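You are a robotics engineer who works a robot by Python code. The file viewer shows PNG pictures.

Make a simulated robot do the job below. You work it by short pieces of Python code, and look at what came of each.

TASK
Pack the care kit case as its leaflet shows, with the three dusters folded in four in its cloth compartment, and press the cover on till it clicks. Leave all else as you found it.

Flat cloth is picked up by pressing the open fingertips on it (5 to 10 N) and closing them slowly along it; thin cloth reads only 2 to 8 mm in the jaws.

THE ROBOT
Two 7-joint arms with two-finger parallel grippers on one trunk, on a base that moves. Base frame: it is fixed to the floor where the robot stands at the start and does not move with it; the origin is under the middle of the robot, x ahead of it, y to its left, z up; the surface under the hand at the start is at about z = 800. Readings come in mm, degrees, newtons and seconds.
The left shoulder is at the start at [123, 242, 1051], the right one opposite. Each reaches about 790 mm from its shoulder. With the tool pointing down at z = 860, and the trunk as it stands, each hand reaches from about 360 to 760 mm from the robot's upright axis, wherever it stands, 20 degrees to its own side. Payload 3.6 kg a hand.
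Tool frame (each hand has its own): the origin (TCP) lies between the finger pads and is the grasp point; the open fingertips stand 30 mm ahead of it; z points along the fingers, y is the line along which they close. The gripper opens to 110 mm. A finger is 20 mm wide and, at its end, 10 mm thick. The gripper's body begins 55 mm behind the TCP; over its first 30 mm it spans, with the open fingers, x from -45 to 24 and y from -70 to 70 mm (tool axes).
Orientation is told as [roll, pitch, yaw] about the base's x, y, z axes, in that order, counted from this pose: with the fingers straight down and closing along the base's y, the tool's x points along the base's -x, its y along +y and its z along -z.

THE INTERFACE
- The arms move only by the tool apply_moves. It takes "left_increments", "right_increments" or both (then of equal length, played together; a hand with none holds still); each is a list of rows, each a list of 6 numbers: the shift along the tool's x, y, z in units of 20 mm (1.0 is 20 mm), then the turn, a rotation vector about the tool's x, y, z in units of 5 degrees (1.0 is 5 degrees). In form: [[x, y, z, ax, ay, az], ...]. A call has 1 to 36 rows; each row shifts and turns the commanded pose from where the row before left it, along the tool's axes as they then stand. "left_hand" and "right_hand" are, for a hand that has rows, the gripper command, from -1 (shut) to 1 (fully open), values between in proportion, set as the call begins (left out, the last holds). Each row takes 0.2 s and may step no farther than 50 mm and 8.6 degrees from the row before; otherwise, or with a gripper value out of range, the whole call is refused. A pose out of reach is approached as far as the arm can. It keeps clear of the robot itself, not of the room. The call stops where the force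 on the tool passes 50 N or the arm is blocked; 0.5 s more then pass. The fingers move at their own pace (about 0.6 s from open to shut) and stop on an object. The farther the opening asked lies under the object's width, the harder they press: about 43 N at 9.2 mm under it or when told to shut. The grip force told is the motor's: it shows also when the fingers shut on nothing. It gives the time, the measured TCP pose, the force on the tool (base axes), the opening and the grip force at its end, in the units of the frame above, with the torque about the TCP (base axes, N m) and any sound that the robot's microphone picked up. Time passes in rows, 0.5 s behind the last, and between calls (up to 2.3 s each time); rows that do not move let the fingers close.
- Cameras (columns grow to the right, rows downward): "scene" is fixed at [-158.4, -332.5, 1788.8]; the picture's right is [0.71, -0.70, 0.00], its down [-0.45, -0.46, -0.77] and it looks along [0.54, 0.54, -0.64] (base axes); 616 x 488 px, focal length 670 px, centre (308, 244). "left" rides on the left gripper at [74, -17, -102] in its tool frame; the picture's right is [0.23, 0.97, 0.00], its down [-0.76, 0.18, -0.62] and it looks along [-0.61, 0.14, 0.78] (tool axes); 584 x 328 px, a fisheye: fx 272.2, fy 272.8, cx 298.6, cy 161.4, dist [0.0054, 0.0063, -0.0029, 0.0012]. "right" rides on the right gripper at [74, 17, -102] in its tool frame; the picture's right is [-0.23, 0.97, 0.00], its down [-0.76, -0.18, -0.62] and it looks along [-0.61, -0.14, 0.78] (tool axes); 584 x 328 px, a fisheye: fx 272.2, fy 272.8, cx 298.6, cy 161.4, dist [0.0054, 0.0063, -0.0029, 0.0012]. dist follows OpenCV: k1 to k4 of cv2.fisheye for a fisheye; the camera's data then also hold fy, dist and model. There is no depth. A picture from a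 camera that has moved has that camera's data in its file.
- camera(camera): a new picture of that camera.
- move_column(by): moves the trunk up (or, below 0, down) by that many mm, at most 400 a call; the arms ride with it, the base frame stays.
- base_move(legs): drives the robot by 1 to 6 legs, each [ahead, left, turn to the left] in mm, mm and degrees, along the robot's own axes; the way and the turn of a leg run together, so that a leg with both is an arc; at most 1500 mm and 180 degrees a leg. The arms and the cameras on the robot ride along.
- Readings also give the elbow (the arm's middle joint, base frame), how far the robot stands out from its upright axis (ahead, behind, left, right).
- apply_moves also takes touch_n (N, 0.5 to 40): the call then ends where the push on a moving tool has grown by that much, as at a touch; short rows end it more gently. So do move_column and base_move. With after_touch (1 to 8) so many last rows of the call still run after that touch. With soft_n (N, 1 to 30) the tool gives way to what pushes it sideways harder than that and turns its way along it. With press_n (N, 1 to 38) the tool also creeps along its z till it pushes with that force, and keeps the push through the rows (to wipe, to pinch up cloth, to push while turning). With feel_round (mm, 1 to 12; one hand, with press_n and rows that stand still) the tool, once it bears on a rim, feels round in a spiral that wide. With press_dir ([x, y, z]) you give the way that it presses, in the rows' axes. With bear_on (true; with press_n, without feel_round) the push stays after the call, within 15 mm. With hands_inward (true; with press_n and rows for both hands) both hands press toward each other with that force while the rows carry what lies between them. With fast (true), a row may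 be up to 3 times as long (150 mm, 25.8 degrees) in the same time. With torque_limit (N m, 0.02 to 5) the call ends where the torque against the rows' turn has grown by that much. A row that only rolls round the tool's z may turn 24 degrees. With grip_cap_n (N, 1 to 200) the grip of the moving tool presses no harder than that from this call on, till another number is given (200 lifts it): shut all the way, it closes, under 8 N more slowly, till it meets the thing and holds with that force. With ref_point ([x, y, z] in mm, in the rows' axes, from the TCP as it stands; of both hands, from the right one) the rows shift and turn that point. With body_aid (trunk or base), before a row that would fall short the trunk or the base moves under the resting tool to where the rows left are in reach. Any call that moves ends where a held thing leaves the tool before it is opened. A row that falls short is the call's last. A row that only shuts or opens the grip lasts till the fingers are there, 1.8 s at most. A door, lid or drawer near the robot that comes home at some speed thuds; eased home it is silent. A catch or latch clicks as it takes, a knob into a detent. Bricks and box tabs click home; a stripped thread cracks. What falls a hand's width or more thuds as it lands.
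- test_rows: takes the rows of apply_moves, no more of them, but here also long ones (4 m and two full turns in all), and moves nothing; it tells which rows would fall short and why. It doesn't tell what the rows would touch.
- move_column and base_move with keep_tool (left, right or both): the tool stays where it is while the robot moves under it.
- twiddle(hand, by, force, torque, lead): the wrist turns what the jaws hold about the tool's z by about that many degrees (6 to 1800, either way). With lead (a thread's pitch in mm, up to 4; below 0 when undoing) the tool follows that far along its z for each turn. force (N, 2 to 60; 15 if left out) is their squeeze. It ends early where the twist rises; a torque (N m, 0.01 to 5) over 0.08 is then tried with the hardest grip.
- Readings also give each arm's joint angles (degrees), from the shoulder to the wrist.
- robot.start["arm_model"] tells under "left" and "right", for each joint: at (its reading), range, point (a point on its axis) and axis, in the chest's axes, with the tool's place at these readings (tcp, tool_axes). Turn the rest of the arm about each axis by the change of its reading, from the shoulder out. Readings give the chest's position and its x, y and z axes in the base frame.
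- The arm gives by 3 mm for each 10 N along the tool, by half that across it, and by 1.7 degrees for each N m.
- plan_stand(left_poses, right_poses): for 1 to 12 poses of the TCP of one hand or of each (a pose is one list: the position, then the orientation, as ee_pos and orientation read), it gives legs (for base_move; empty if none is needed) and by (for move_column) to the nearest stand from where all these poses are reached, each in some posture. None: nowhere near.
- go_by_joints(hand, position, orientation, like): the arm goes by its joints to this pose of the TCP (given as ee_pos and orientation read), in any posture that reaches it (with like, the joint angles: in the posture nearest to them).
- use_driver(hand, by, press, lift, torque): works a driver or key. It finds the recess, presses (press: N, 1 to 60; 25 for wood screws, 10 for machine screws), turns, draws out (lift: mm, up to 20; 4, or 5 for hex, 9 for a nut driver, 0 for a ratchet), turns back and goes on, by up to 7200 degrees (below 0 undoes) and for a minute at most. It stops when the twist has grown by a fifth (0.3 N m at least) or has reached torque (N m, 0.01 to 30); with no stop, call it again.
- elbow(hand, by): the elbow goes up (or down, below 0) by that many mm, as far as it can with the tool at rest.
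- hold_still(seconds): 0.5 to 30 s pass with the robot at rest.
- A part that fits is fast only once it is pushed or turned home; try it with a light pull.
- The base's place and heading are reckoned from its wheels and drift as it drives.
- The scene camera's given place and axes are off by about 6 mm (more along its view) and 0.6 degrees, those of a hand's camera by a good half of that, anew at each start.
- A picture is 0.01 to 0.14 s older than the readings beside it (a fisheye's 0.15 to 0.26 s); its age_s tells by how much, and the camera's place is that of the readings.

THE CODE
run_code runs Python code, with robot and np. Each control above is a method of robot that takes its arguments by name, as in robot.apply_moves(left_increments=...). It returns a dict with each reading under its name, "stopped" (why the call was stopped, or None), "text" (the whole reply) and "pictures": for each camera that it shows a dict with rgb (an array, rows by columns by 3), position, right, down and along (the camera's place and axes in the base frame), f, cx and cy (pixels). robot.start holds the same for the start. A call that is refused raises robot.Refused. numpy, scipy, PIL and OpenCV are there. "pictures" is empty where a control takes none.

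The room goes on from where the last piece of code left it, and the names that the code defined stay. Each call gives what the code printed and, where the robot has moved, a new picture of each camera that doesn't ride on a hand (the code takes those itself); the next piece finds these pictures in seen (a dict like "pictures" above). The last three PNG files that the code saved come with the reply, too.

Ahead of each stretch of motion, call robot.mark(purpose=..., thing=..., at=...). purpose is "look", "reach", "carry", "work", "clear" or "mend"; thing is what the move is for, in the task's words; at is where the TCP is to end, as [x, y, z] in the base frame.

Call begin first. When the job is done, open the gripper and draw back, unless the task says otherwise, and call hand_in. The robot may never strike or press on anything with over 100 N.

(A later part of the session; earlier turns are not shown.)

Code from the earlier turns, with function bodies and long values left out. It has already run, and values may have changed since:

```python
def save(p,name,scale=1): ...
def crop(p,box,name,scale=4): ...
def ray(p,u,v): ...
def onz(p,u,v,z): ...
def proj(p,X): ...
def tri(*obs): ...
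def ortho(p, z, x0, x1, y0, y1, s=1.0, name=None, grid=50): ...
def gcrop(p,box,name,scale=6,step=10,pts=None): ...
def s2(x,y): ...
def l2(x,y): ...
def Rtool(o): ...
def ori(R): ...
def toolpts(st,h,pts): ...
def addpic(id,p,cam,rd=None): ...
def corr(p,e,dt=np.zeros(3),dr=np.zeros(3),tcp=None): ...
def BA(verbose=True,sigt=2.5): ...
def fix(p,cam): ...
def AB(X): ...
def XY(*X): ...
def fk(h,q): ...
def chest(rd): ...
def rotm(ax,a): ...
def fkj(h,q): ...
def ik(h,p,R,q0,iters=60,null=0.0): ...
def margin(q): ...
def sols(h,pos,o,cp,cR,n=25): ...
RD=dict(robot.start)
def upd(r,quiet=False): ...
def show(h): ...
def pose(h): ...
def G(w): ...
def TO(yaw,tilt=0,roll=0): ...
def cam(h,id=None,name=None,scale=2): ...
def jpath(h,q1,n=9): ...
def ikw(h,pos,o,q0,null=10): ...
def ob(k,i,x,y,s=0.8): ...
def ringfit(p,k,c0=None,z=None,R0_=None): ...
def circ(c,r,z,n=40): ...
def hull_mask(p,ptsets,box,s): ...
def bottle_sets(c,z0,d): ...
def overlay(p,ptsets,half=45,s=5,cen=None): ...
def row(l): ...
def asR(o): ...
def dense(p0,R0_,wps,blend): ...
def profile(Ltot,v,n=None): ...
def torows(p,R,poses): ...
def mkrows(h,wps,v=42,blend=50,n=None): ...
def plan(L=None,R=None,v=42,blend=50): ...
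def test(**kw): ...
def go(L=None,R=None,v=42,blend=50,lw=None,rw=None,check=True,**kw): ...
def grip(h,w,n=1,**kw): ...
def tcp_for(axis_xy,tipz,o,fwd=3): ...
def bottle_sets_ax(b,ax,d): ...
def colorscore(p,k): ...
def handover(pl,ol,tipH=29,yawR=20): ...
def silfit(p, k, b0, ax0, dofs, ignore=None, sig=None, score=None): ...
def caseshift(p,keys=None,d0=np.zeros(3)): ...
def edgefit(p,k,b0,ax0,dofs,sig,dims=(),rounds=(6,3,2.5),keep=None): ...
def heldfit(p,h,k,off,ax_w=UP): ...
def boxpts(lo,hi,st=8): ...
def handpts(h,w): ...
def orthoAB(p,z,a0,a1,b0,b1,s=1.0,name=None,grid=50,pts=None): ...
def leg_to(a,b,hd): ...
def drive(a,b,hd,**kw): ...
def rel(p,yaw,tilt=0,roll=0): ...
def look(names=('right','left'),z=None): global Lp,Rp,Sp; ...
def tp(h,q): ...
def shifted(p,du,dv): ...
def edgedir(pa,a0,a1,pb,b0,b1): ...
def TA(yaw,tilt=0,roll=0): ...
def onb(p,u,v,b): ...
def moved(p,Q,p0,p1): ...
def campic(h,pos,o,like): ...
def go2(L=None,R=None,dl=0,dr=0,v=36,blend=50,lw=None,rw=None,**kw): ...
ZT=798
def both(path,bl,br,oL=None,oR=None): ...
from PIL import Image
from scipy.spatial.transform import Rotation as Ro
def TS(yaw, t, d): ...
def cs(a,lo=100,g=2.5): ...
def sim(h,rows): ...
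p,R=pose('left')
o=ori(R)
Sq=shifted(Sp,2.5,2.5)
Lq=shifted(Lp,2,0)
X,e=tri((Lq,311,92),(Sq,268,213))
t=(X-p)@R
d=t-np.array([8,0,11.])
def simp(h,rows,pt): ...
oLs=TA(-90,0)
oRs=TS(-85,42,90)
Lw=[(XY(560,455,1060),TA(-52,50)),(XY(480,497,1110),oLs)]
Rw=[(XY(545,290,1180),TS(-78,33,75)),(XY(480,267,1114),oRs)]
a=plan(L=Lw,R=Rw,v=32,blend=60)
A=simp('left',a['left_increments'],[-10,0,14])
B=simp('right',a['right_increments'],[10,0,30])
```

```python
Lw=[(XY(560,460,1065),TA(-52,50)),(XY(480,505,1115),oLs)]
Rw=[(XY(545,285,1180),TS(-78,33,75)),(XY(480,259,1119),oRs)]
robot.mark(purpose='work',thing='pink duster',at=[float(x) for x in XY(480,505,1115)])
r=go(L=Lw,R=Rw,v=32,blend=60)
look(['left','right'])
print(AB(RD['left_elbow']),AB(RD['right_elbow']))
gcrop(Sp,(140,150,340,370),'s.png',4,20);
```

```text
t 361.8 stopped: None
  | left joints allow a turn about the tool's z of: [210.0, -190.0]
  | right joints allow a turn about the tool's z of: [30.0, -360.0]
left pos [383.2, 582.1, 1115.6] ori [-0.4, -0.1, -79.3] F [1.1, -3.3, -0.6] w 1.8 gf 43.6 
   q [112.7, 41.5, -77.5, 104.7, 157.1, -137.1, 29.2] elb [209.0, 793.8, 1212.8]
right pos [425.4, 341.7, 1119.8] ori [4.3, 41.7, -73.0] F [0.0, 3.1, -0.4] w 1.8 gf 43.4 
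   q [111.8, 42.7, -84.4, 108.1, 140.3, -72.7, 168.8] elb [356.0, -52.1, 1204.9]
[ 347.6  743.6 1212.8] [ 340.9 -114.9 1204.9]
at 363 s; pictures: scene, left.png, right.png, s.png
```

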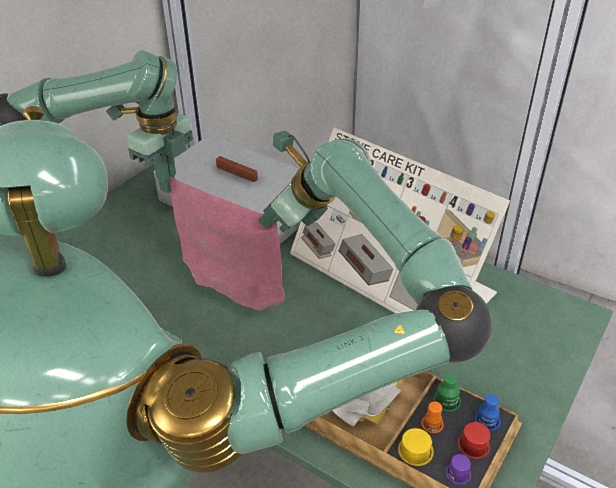

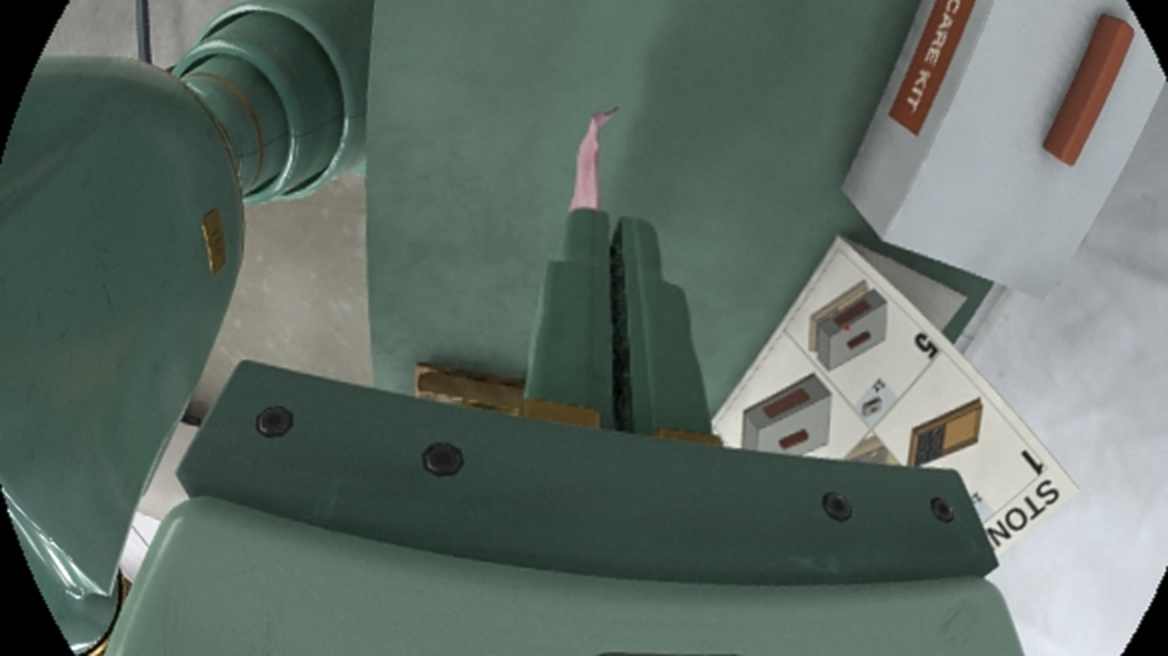

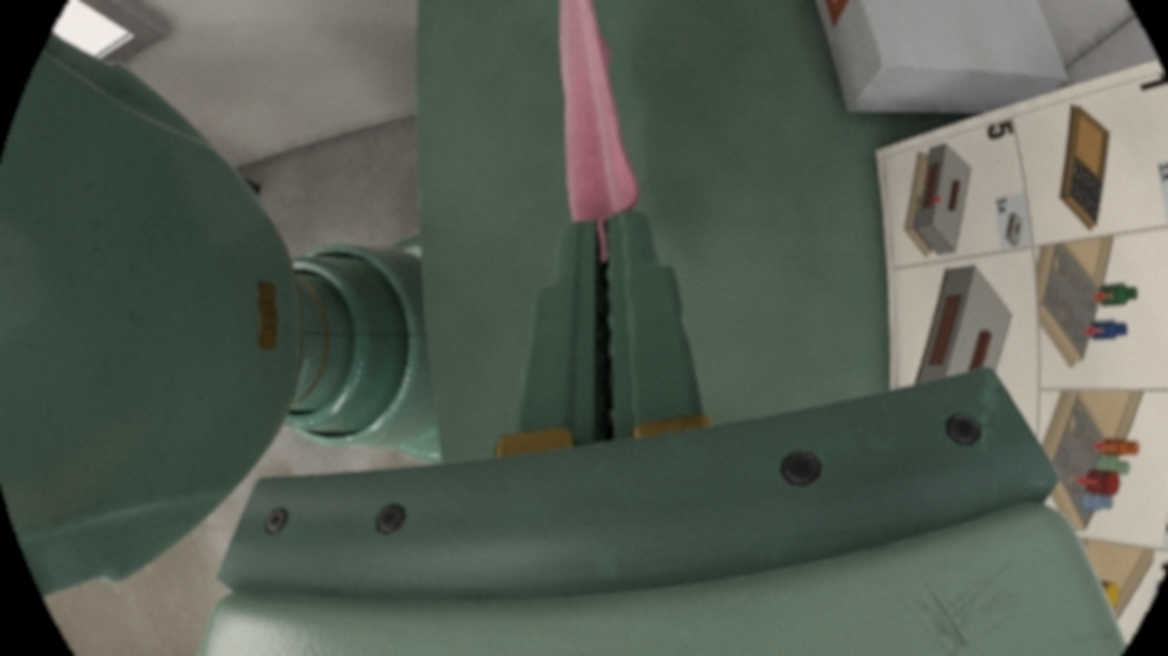

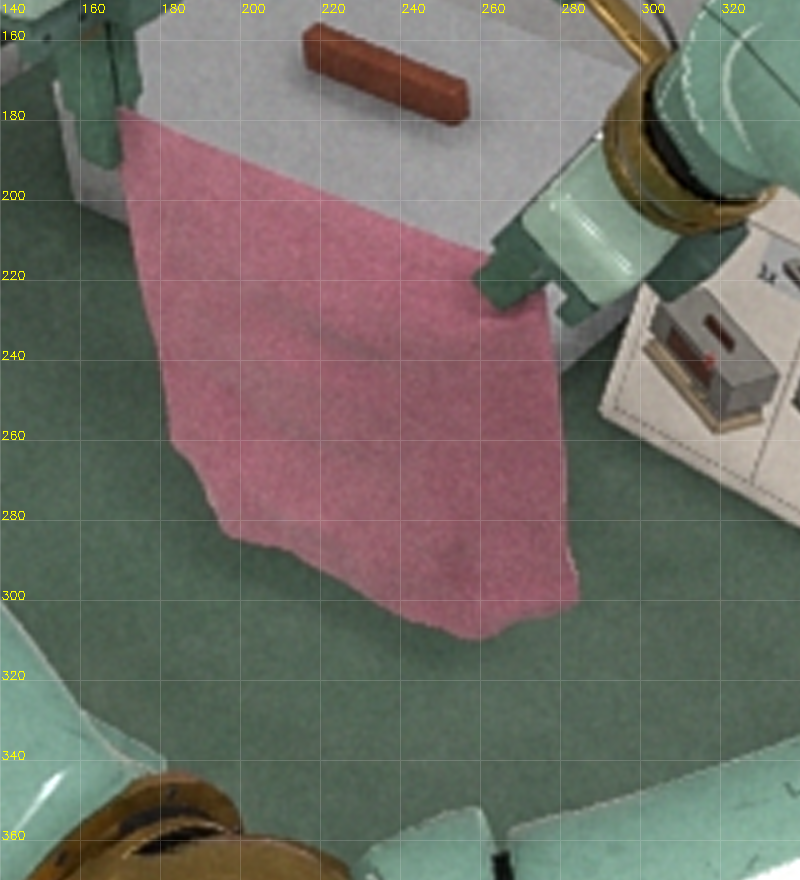

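```python
oRs=TS(-78,42,90)
def both2(path,bl,br): return dict(L=[(XY(a,bl,ZT+30+h),oLs) for a,h in path],R=[(XY(a,br,ZT+33+h),oRs) for a,h in path])
robot.mark(purpose='work',thing='pink duster',at=[float(x) for x in XY(425,504,ZT+130)])
r=go(**both2([(595,260),(552,198),(468,132),(378,88),(425,102)],504,261),v=23,blend=35)
look(['left','right'])
print(AB(RD['left_elbow']),AB(RD['right_elbow']))
gcrop(Sp,(130,220,330,400),'s.png',5,20);
```

```text
t 368.1 stopped: None
  | left joints allow a turn about the tool's z of: [220.0, -160.0]
  | right joints allow a turn about the tool's z of: [10.0, -340.0]
left pos [327.2, 572.0, 930.2] ori [0.3, 0.1, -79.9] F [0.7, -2.8, -0.4] w 1.8 gf 43.4 
   q [82.8, 48.6, -76.6, 125.4, 121.0, -119.3, 25.5] elb [178.0, 819.1, 1090.9]
right pos [371.7, 332.6, 933.6] ori [10.6, 41.0, -64.0] F [-0.4, 2.3, -0.4] w 1.8 gf 43.2 
   q [87.8, 47.9, -91.3, 122.8, 105.1, -52.9, 161.2] elb [341.8, -77.1, 1103.0]
[ 321.6  774.1 1090.9] [ 322.5 -137.  1103. ]
at 368 s; pictures: scene, left.png, right.png, s.png
```

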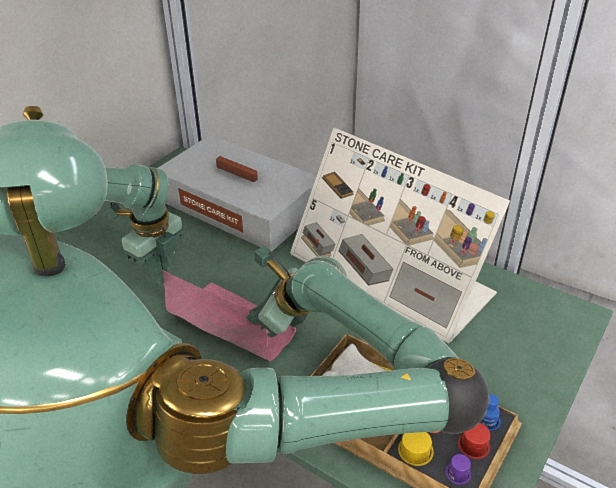

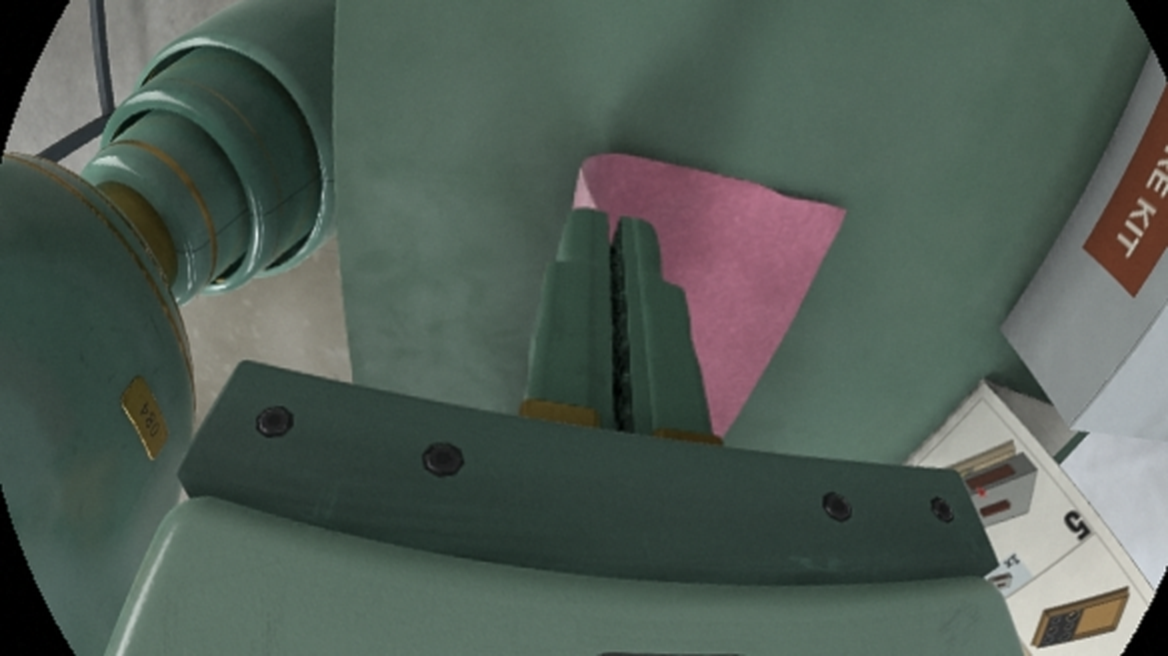

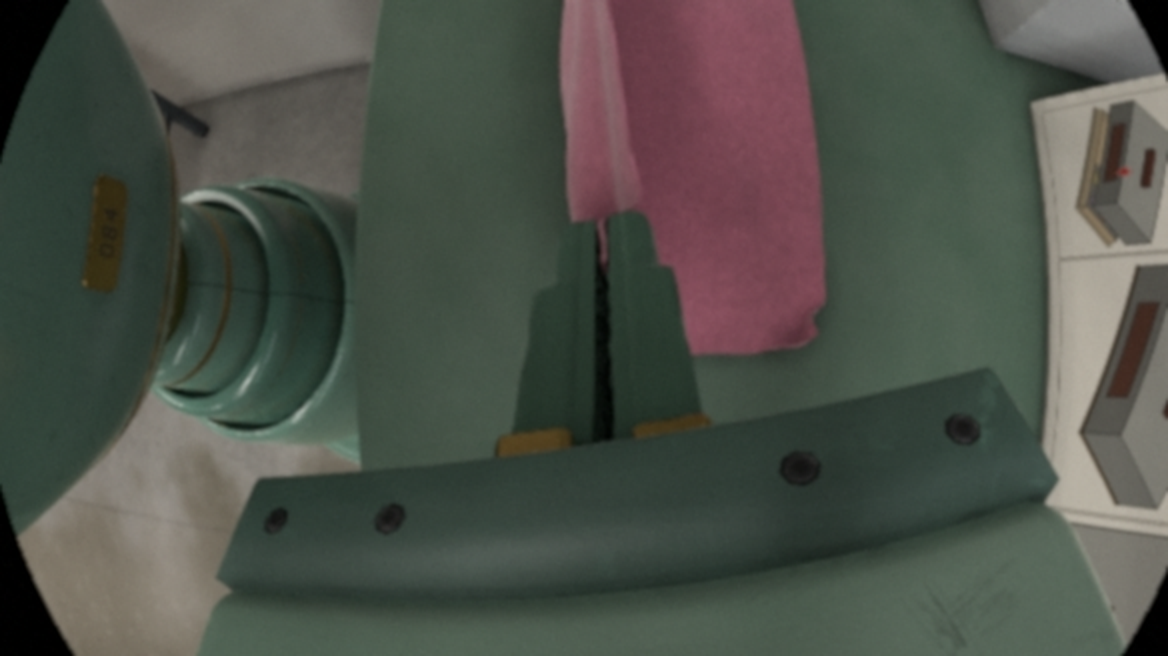

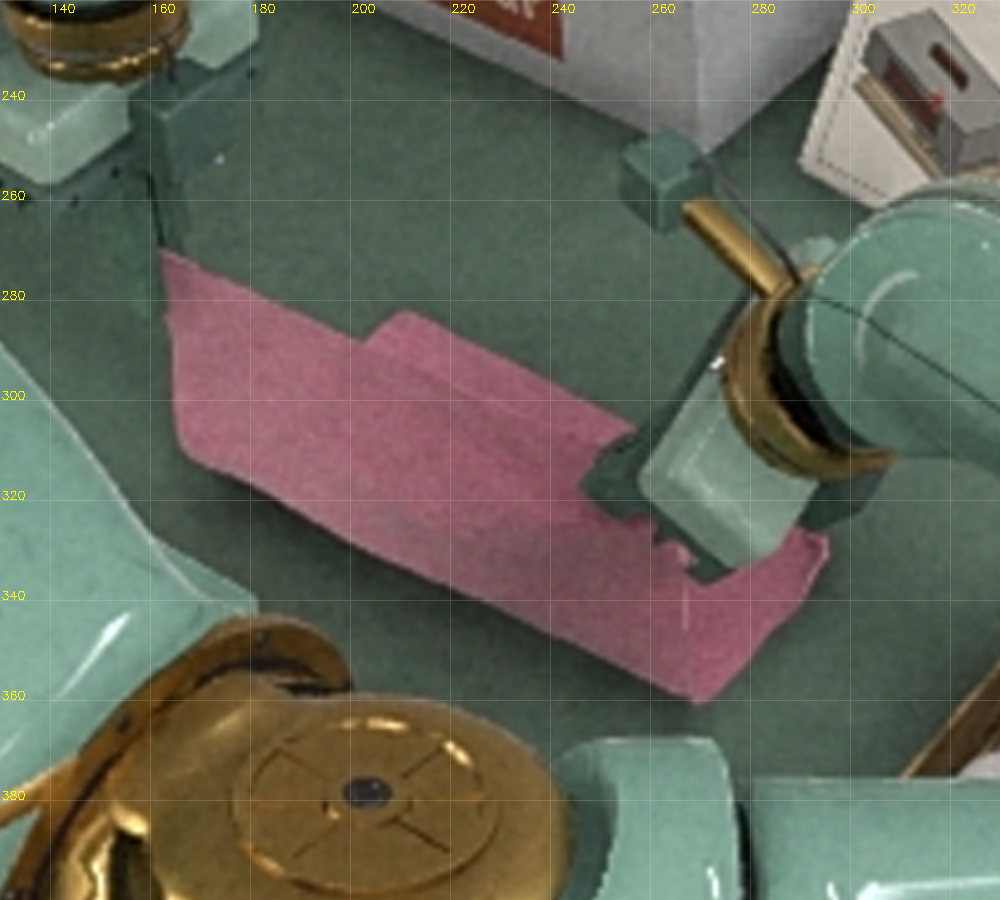

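```python
Lq=shifted(Lp,2,0); Rq=shifted(Rp,-2,0); Sq=shifted(Sp,3,1)
print('L',[AB(onz(Lq,u/2,v/2,800))[:2] for u,v in [(846,210),(723,440),(760,185),(610,154)]])
print('R',[AB(onz(Rq,u/2,v/2,800))[:2] for u,v in [(793,0),(820,150),(826,295),(812,340),(750,354),(692,355)]])
gcrop(Rp,(340,110,440,200),'r.png',9,10)
gcrop(Sp,(255,305,315,370),'s.png',12,10)
for s_,r_ in [((295,327),(408,160)),((295,327),(409,168)),((290,340),(375,177))]:
    X,e=tri((Sq,*s_),(Rq,*r_)); print(AB(X),np.round(e,1))
a=orthoAB(Lq,801,400,600,380,560,3,None,20); b=orthoAB(Rq,801,400,600,200,420,3,None,20)
Image.fromarray(np.hstack([a,b])).save('o.png')
```

```text
L [array([549.3, 498.2]), array([548.3, 323. ]), array([500.9, 498.1]), array([429.6, 495.4])]
R [array([540.4, 453.6]), array([540.6, 355.9]), array([535.9, 279.2]), array([527. , 257.1]), array([494.3, 251.3]), array([465.8, 251.8])]
[527.3 265.  809.6] [2.1 2.1]
[521.6 258.2 820. ] [0.3 0.3]
[491.4 250.4 813.7] [1.3 1.3]
at 368 s; pictures: r.png, s.png, o.png
```

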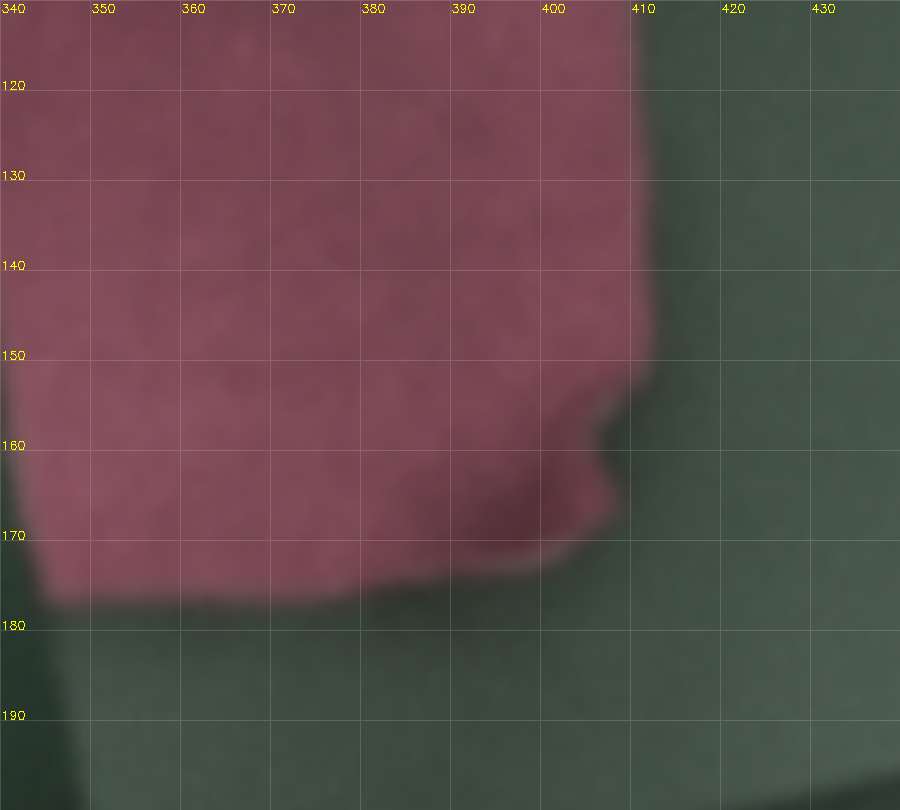

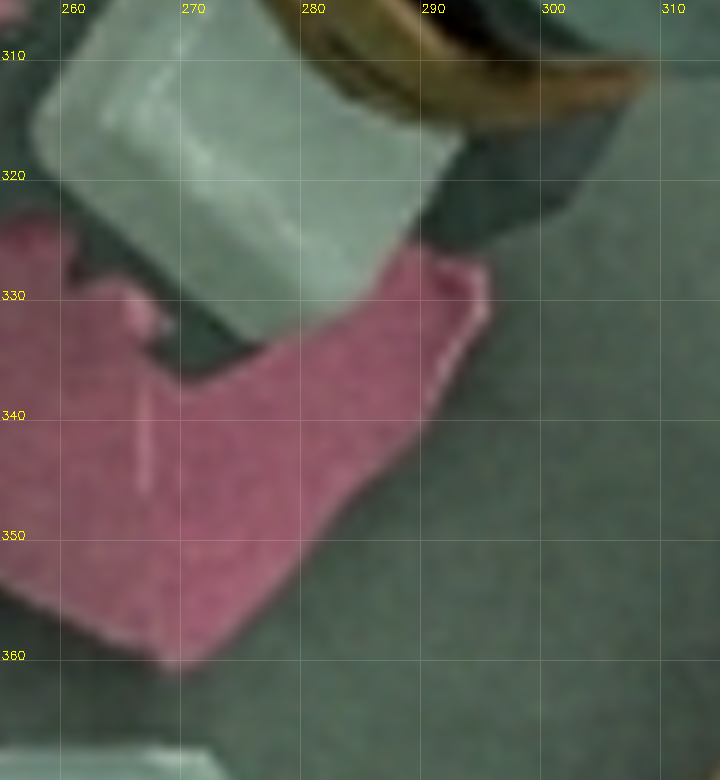

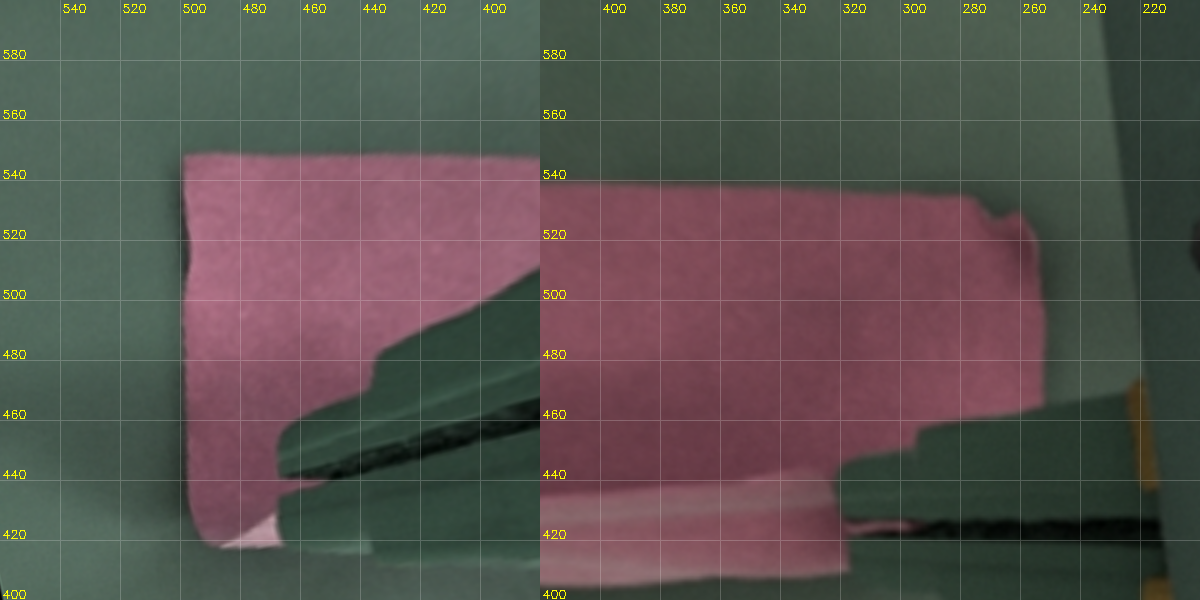

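```python
oRe=TS(-80,36,90)
L=[(XY(a+4,b,ZT+30+h),oLs) for a,b,h in [(462,497,92),(495,491,62),(511,489,30),(515,489,12)]]
Rr=[(XY(a-5,b-240,ZT+33+h),oRe) for a,b,h in [(462,497,92),(495,491,62),(511,489,30),(515,489,12)]]
robot.mark(purpose='work',thing='pink duster',at=[float(x) for x in L[-1][0]])
r=go(L=L,R=Rr,v=18,blend=20)
look(['left','right'])
```

```text
t 370.8 stopped: None
  | left joints allow a turn about the tool's z of: [180.0, -170.0]
  | right joints allow a turn about the tool's z of: [30.0, -320.0]
left pos [423.0, 573.7, 839.6] ori [-0.2, 0.1, -79.7] F [0.5, -2.3, 0.2] w 1.8 gf 43.0 
   q [71.0, 35.6, -72.5, 97.1, 104.0, -113.1, 4.8] elb [207.9, 766.9, 1029.7]
right pos [457.1, 335.9, 842.6] ori [7.4, 35.5, -67.0] F [-0.3, 1.9, 0.0] w 1.8 gf 42.7 
   q [80.7, 37.8, -92.1, 96.3, 111.1, -56.1, 143.9] elb [357.9, -29.0, 1064.1]
at 371 s; pictures: scene, left.png, right.png
```

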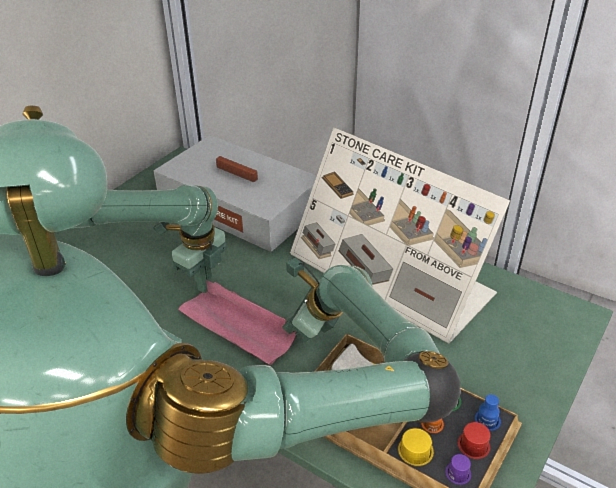

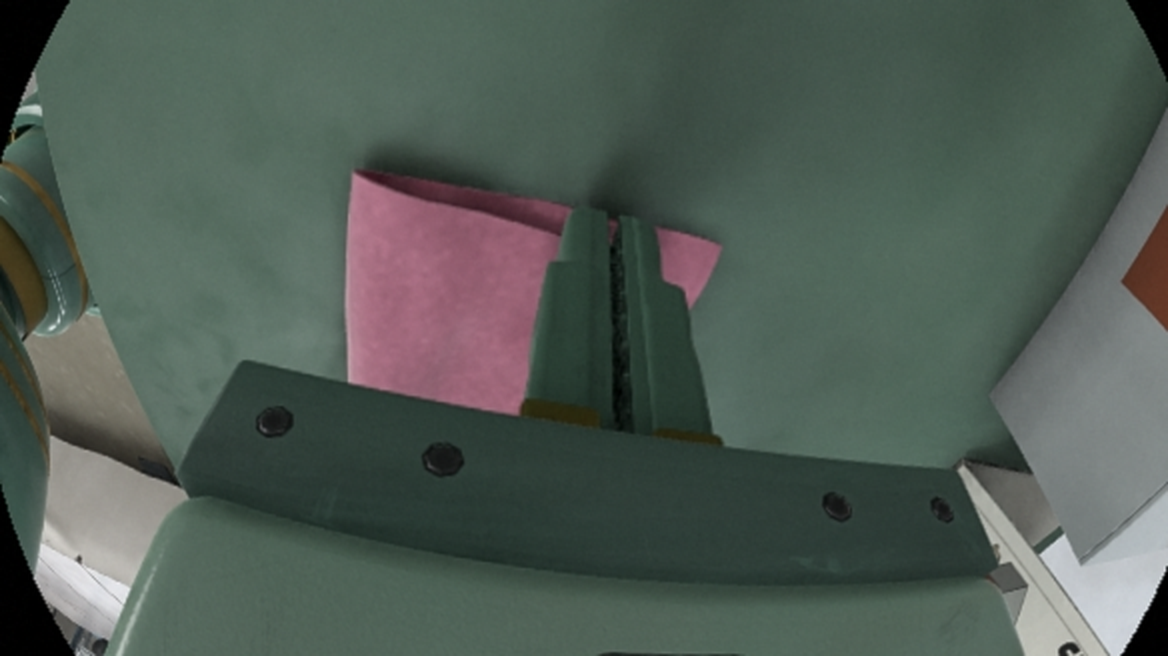

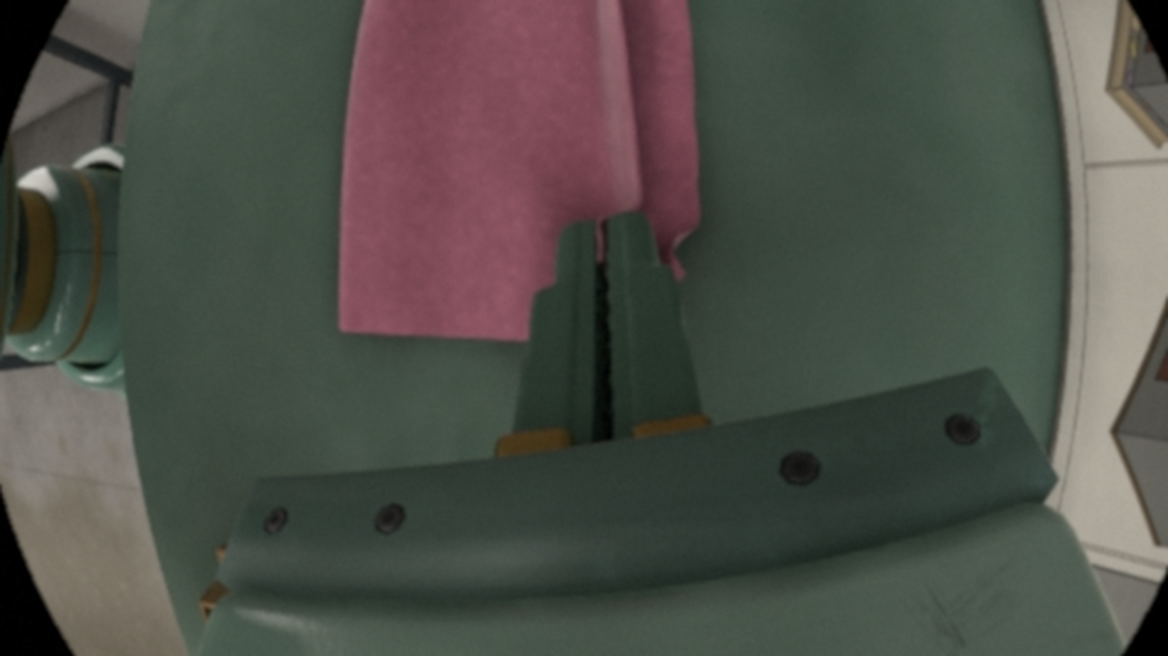

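```python
pl,Rl=pose('left'); pr,Rq_=pose('right')
ua=XY(1,0,0)-XY(0,0,0); ub=XY(0,1,0)-XY(0,0,0); uz=np.array([0,0,1.])
robot.mark(purpose='clear',thing='pink duster',at=[float(x) for x in pr+[0,0,55]])
steps=[2*ub,2*ub+1*uz,6*uz+2*ua,12*uz+3*ua,18*uz+2*ua,18*uz]
mk=lambda R:[[float(x) for x in (s@R)/20]+[0,0,0] for s in steps]
r=upd(robot.apply_moves(left_increments=mk(Rl),right_increments=mk(Rq_),left_hand=G(22),right_hand=G(22))); show('left'); show('right')
look(['left','right'])
Lq=shifted(Lp,2,0); Rq=shifted(Rp,-2,0)
a=orthoAB(Lq,803,390,590,330,540,3,None,20); b=orthoAB(Rq,803,390,590,210,420,3,None,20)
Image.fromarray(np.hstack([a,b])).save('o.png')
```

```text
t 372.4 stopped: None
  | left joints allow a turn about the tool's z of: [200.0, -170.0]
  | right joints allow a turn about the tool's z of: [60.0, -330.0]
left pos [428.7, 579.6, 894.8] ori [-0.2, 0.0, -79.7] F [0.3, -0.4, -0.5] w 21.6 gf 0.0 
   q [78.5, 37.1, -73.0, 98.9, 113.6, -118.3, 8.7] elb [217.1, 775.9, 1062.9]
right pos [463.2, 341.1, 897.5] ori [7.4, 35.5, -67.1] F [0.5, 0.1, -0.7] w 21.9 gf 0.0 
   q [86.9, 38.3, -90.7, 98.9, 115.9, -61.1, 148.8] elb [365.1, -30.0, 1093.1]
at 372 s; pictures: scene, left.png, right.png, o.png
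```

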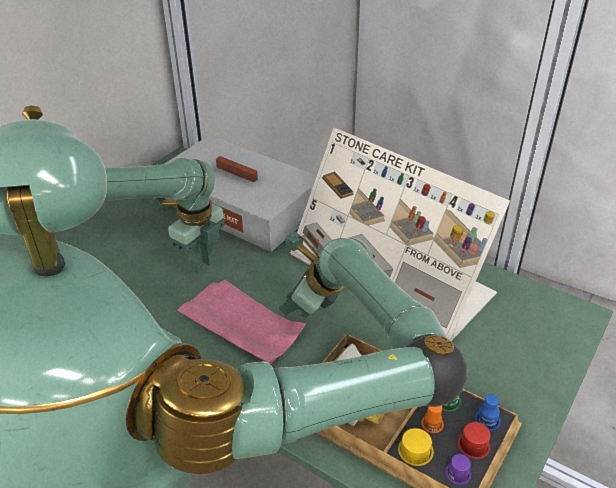

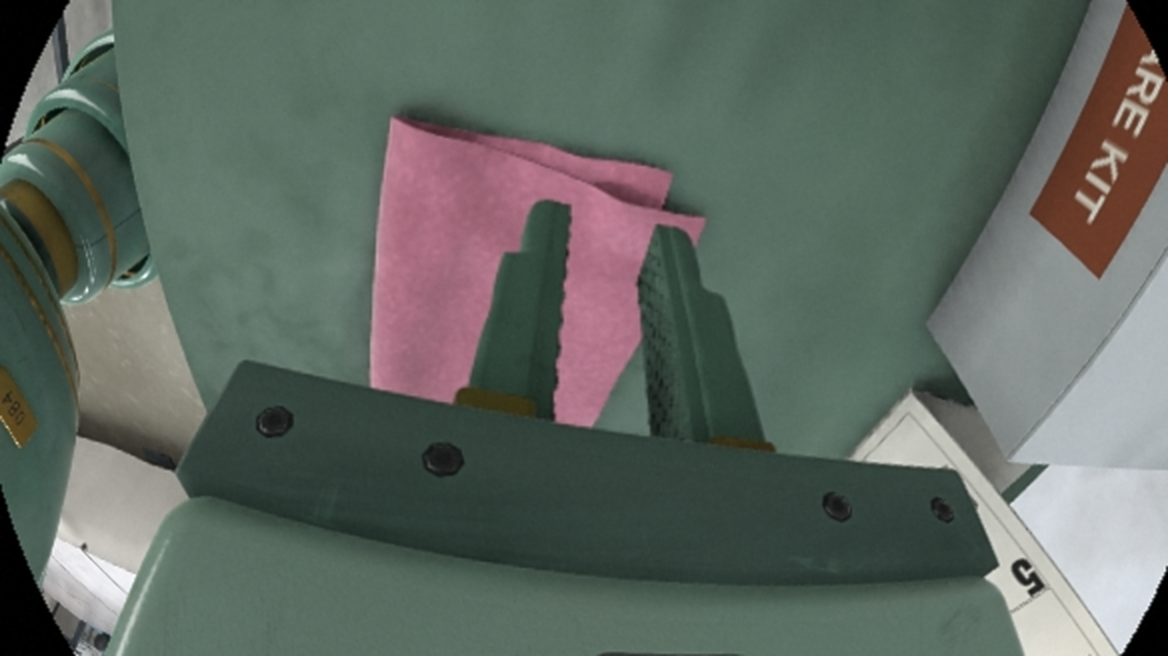

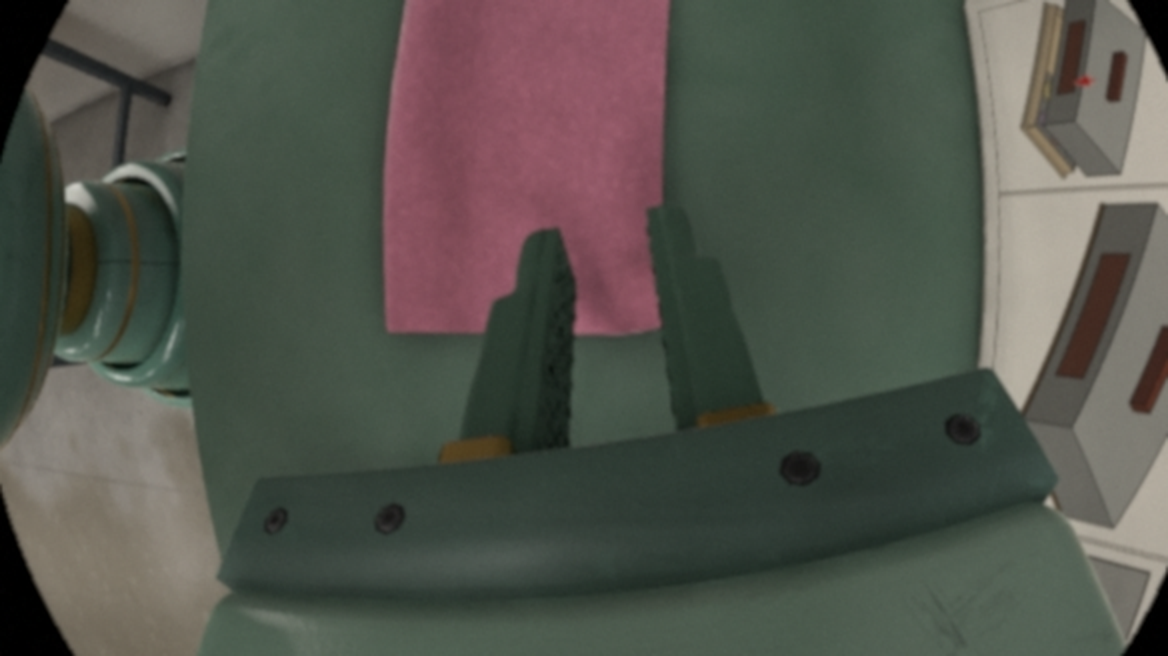

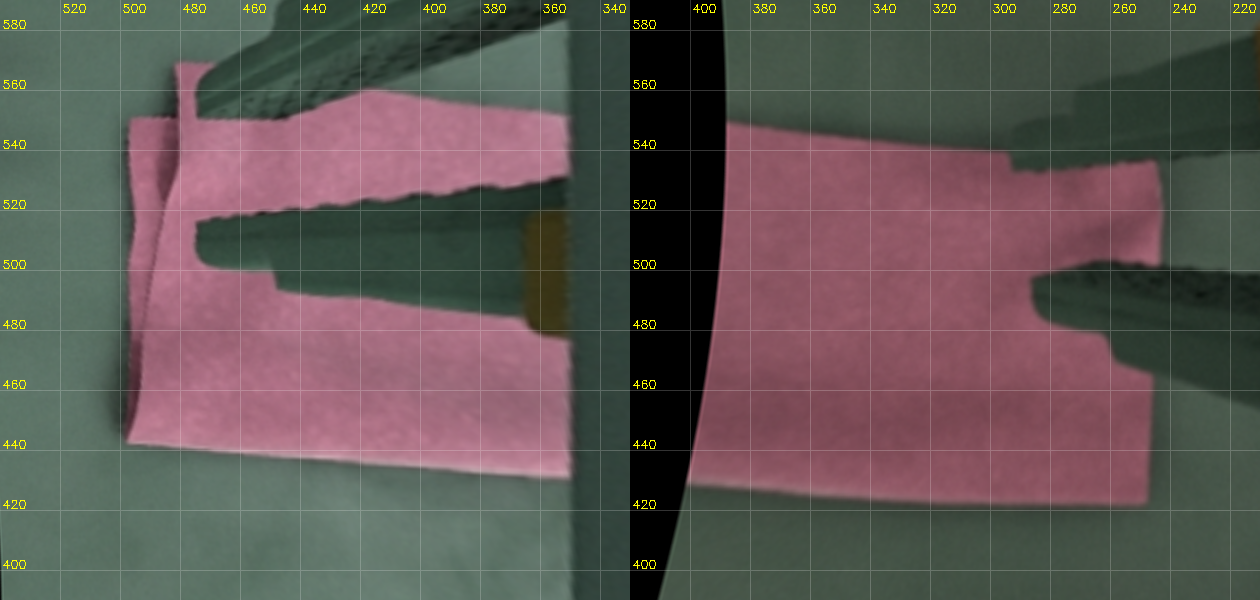

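```python
robot.mark(purpose='reach',thing='pink duster',at=[float(x) for x in XY(488,357,829)])
Lw=[(XY(540,530,950),TA(-90,0)),(XY(590,620,1010),TA(-90,0))]
Rw=[(XY(505,300,915),TS(-50,20,90)),(XY(488,357,880),TA(-4.5,0))]
r=go2(L=Lw,R=Rw,dr=1,v=36,rw=50,lw=44)
look(['left','right'])
Rq=shifted(Rp,-2,0)
a=orthoAB(Rq,803,400,600,220,520,3,None,20)
Image.fromarray(a).save('o.png')
```

```text
t 376.4 stopped: None
  | left joints allow a turn about the tool's z of: [180.0, -210.0]
  | right joints allow a turn about the tool's z of: [90.0, -300.0]
left pos [470.4, 715.5, 1010.1] ori [-0.2, 0.0, -79.8] F [0.0, -0.6, -0.4] w 43.8 gf 0.1 
   q [93.0, 44.2, -69.7, 80.7, 130.5, -131.7, -7.0] elb [204.0, 806.1, 1134.0]
right pos [417.1, 438.0, 880.3] ori [-0.2, 0.3, 5.7] F [0.4, 0.3, 0.0] w 49.8 gf 0.1 
   q [95.9, 3.6, -100.0, 83.2, 116.0, -95.3, 113.1] elb [389.0, 155.8, 1126.0]
at 376 s; pictures: scene, left.png, right.png, o.png
```

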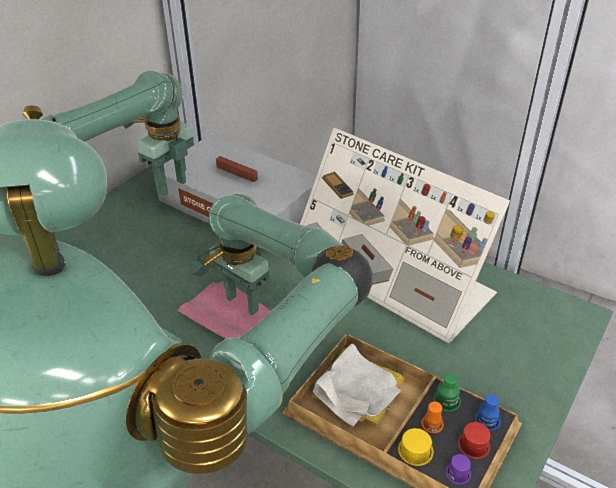

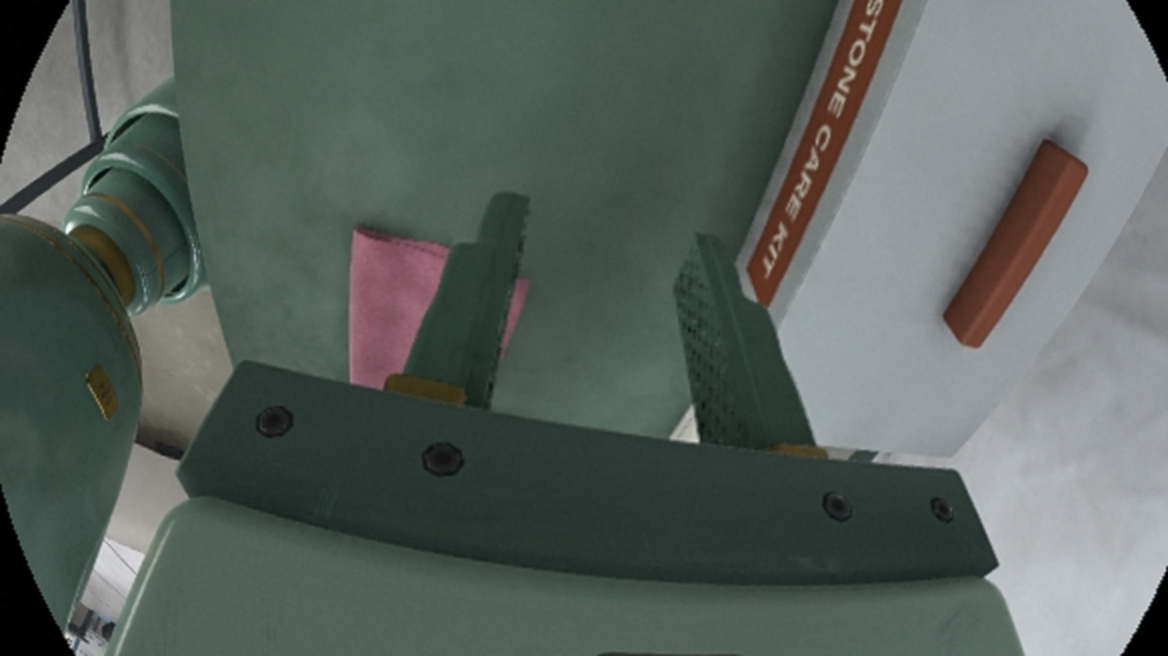

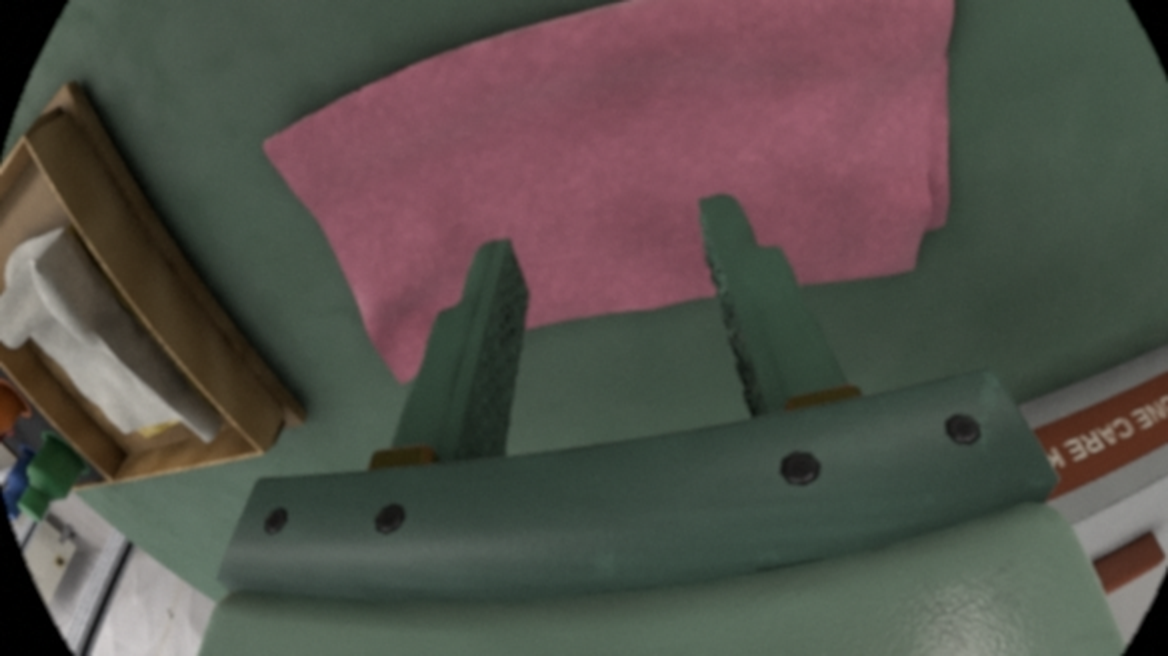

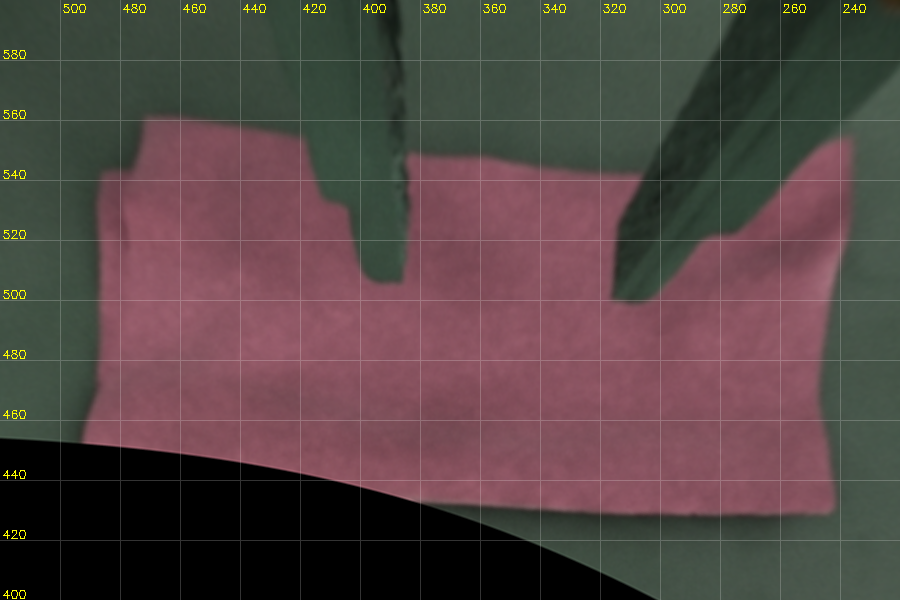

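```python
r=go(R=[(XY(486,353,846),TA(-3,0))],v=20)
robot.mark(purpose='work',thing='pink duster',at=[float(x) for x in XY(486,353,829)])
r=upd(robot.apply_moves(right_increments=[[0,0,0.15,0,0,0]]*4+[[0]*6]*3,press_n=7)); show('right')
p,R=pose('right')
if p[2]<836:
    r=upd(robot.apply_moves(right_increments=[[0]*6]*10,right_hand=-1,press_n=7,grip_cap_n=20)); show('right')
look(['right'])
```

```text
t 377.3 stopped: None
  | right joints allow a turn about the tool's z of: [90.0, -290.0]
right pos [415.0, 434.2, 845.2] ori [-0.4, -0.2, 7.3] F [0.4, 0.1, 0.1] w 49.8 gf 0.0 
   q [92.0, 3.7, -101.5, 82.5, 110.6, -92.5, 110.7] elb [386.0, 154.9, 1103.0]
t 378.8 stopped: None
  | right joints allow a turn about the tool's z of: [90.0, -280.0]
right pos [415.0, 435.1, 828.2] ori [-0.5, -0.3, 7.4] F [0.9, 0.2, 6.4] w 49.8 gf 0.1 
   q [90.0, 3.0, -102.2, 80.8, 108.5, -91.2, 109.6] elb [383.9, 158.0, 1092.1]
t 383.2 stopped: None
  | right joints allow a turn about the tool's z of: [90.0, -280.0]
right pos [415.3, 434.7, 828.2] ori [-0.1, -0.3, 7.6] F [0.4, 0.2, 6.6] w 9.0 gf 20.5 
   q [89.8, 3.4, -102.0, 81.1, 108.1, -90.9, 109.2] elb [384.0, 155.9, 1092.0]
at 383 s; pictures: scene, right.png
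```

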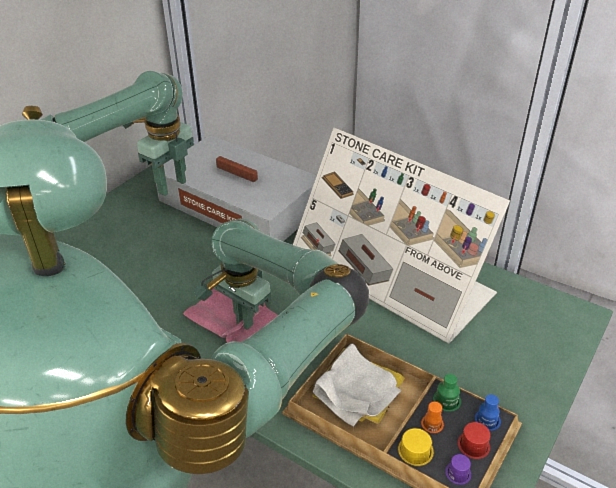

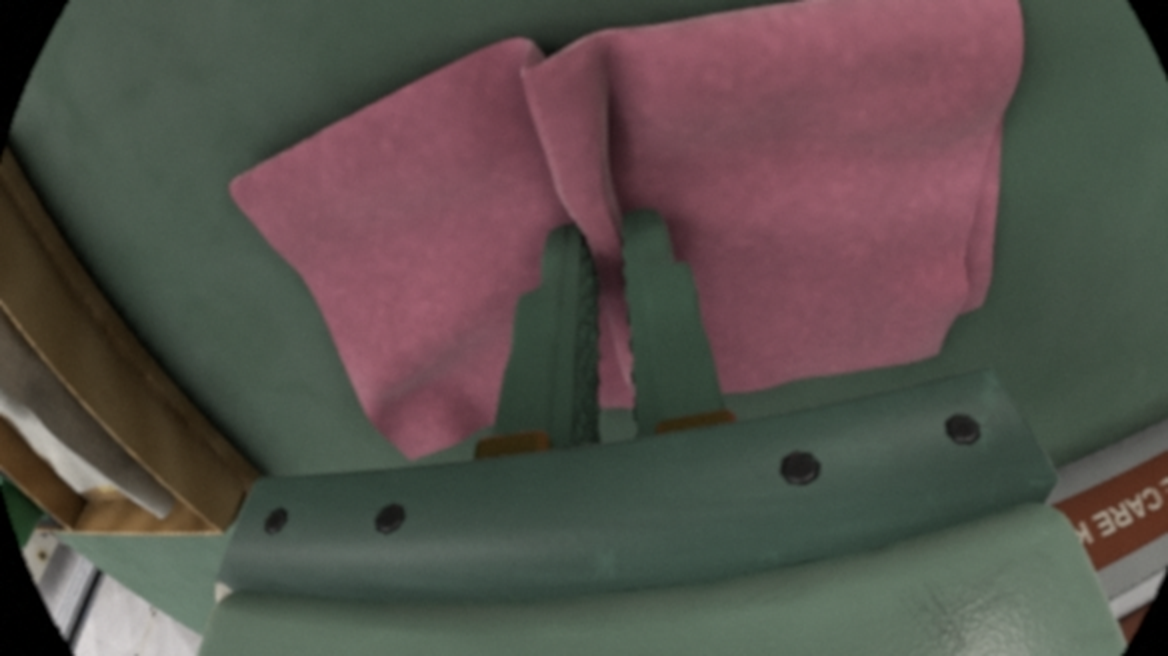

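```python
robot.mark(purpose='carry',thing='pink duster',at=[float(x) for x in XY(463,112,880)])
r=go(R=[(XY(486,353,985),TA(-3,0)),(XY(478,320,1020),TA(-2,0))],v=18,rw=0,grip_cap_n=40,blend=30)
look(['right'])
gcrop(Sp,(190,200,340,350),'s.png',6,20);
gcrop(Lp,(120,80,340,220),'l.png',5,20);
```

```text
t 386.4 stopped: None
  | right joints allow a turn about the tool's z of: [90.0, -320.0]
right pos [412.8, 399.9, 1017.1] ori [0.2, 0.0, 7.8] F [0.2, 0.0, -0.2] w 3.0 gf 20.8 
   q [112.8, 11.8, -95.4, 93.9, 135.0, -104.3, 116.0] elb [389.0, 111.1, 1219.0]
at 387 s; pictures: scene, right.png, s.png, l.png
```

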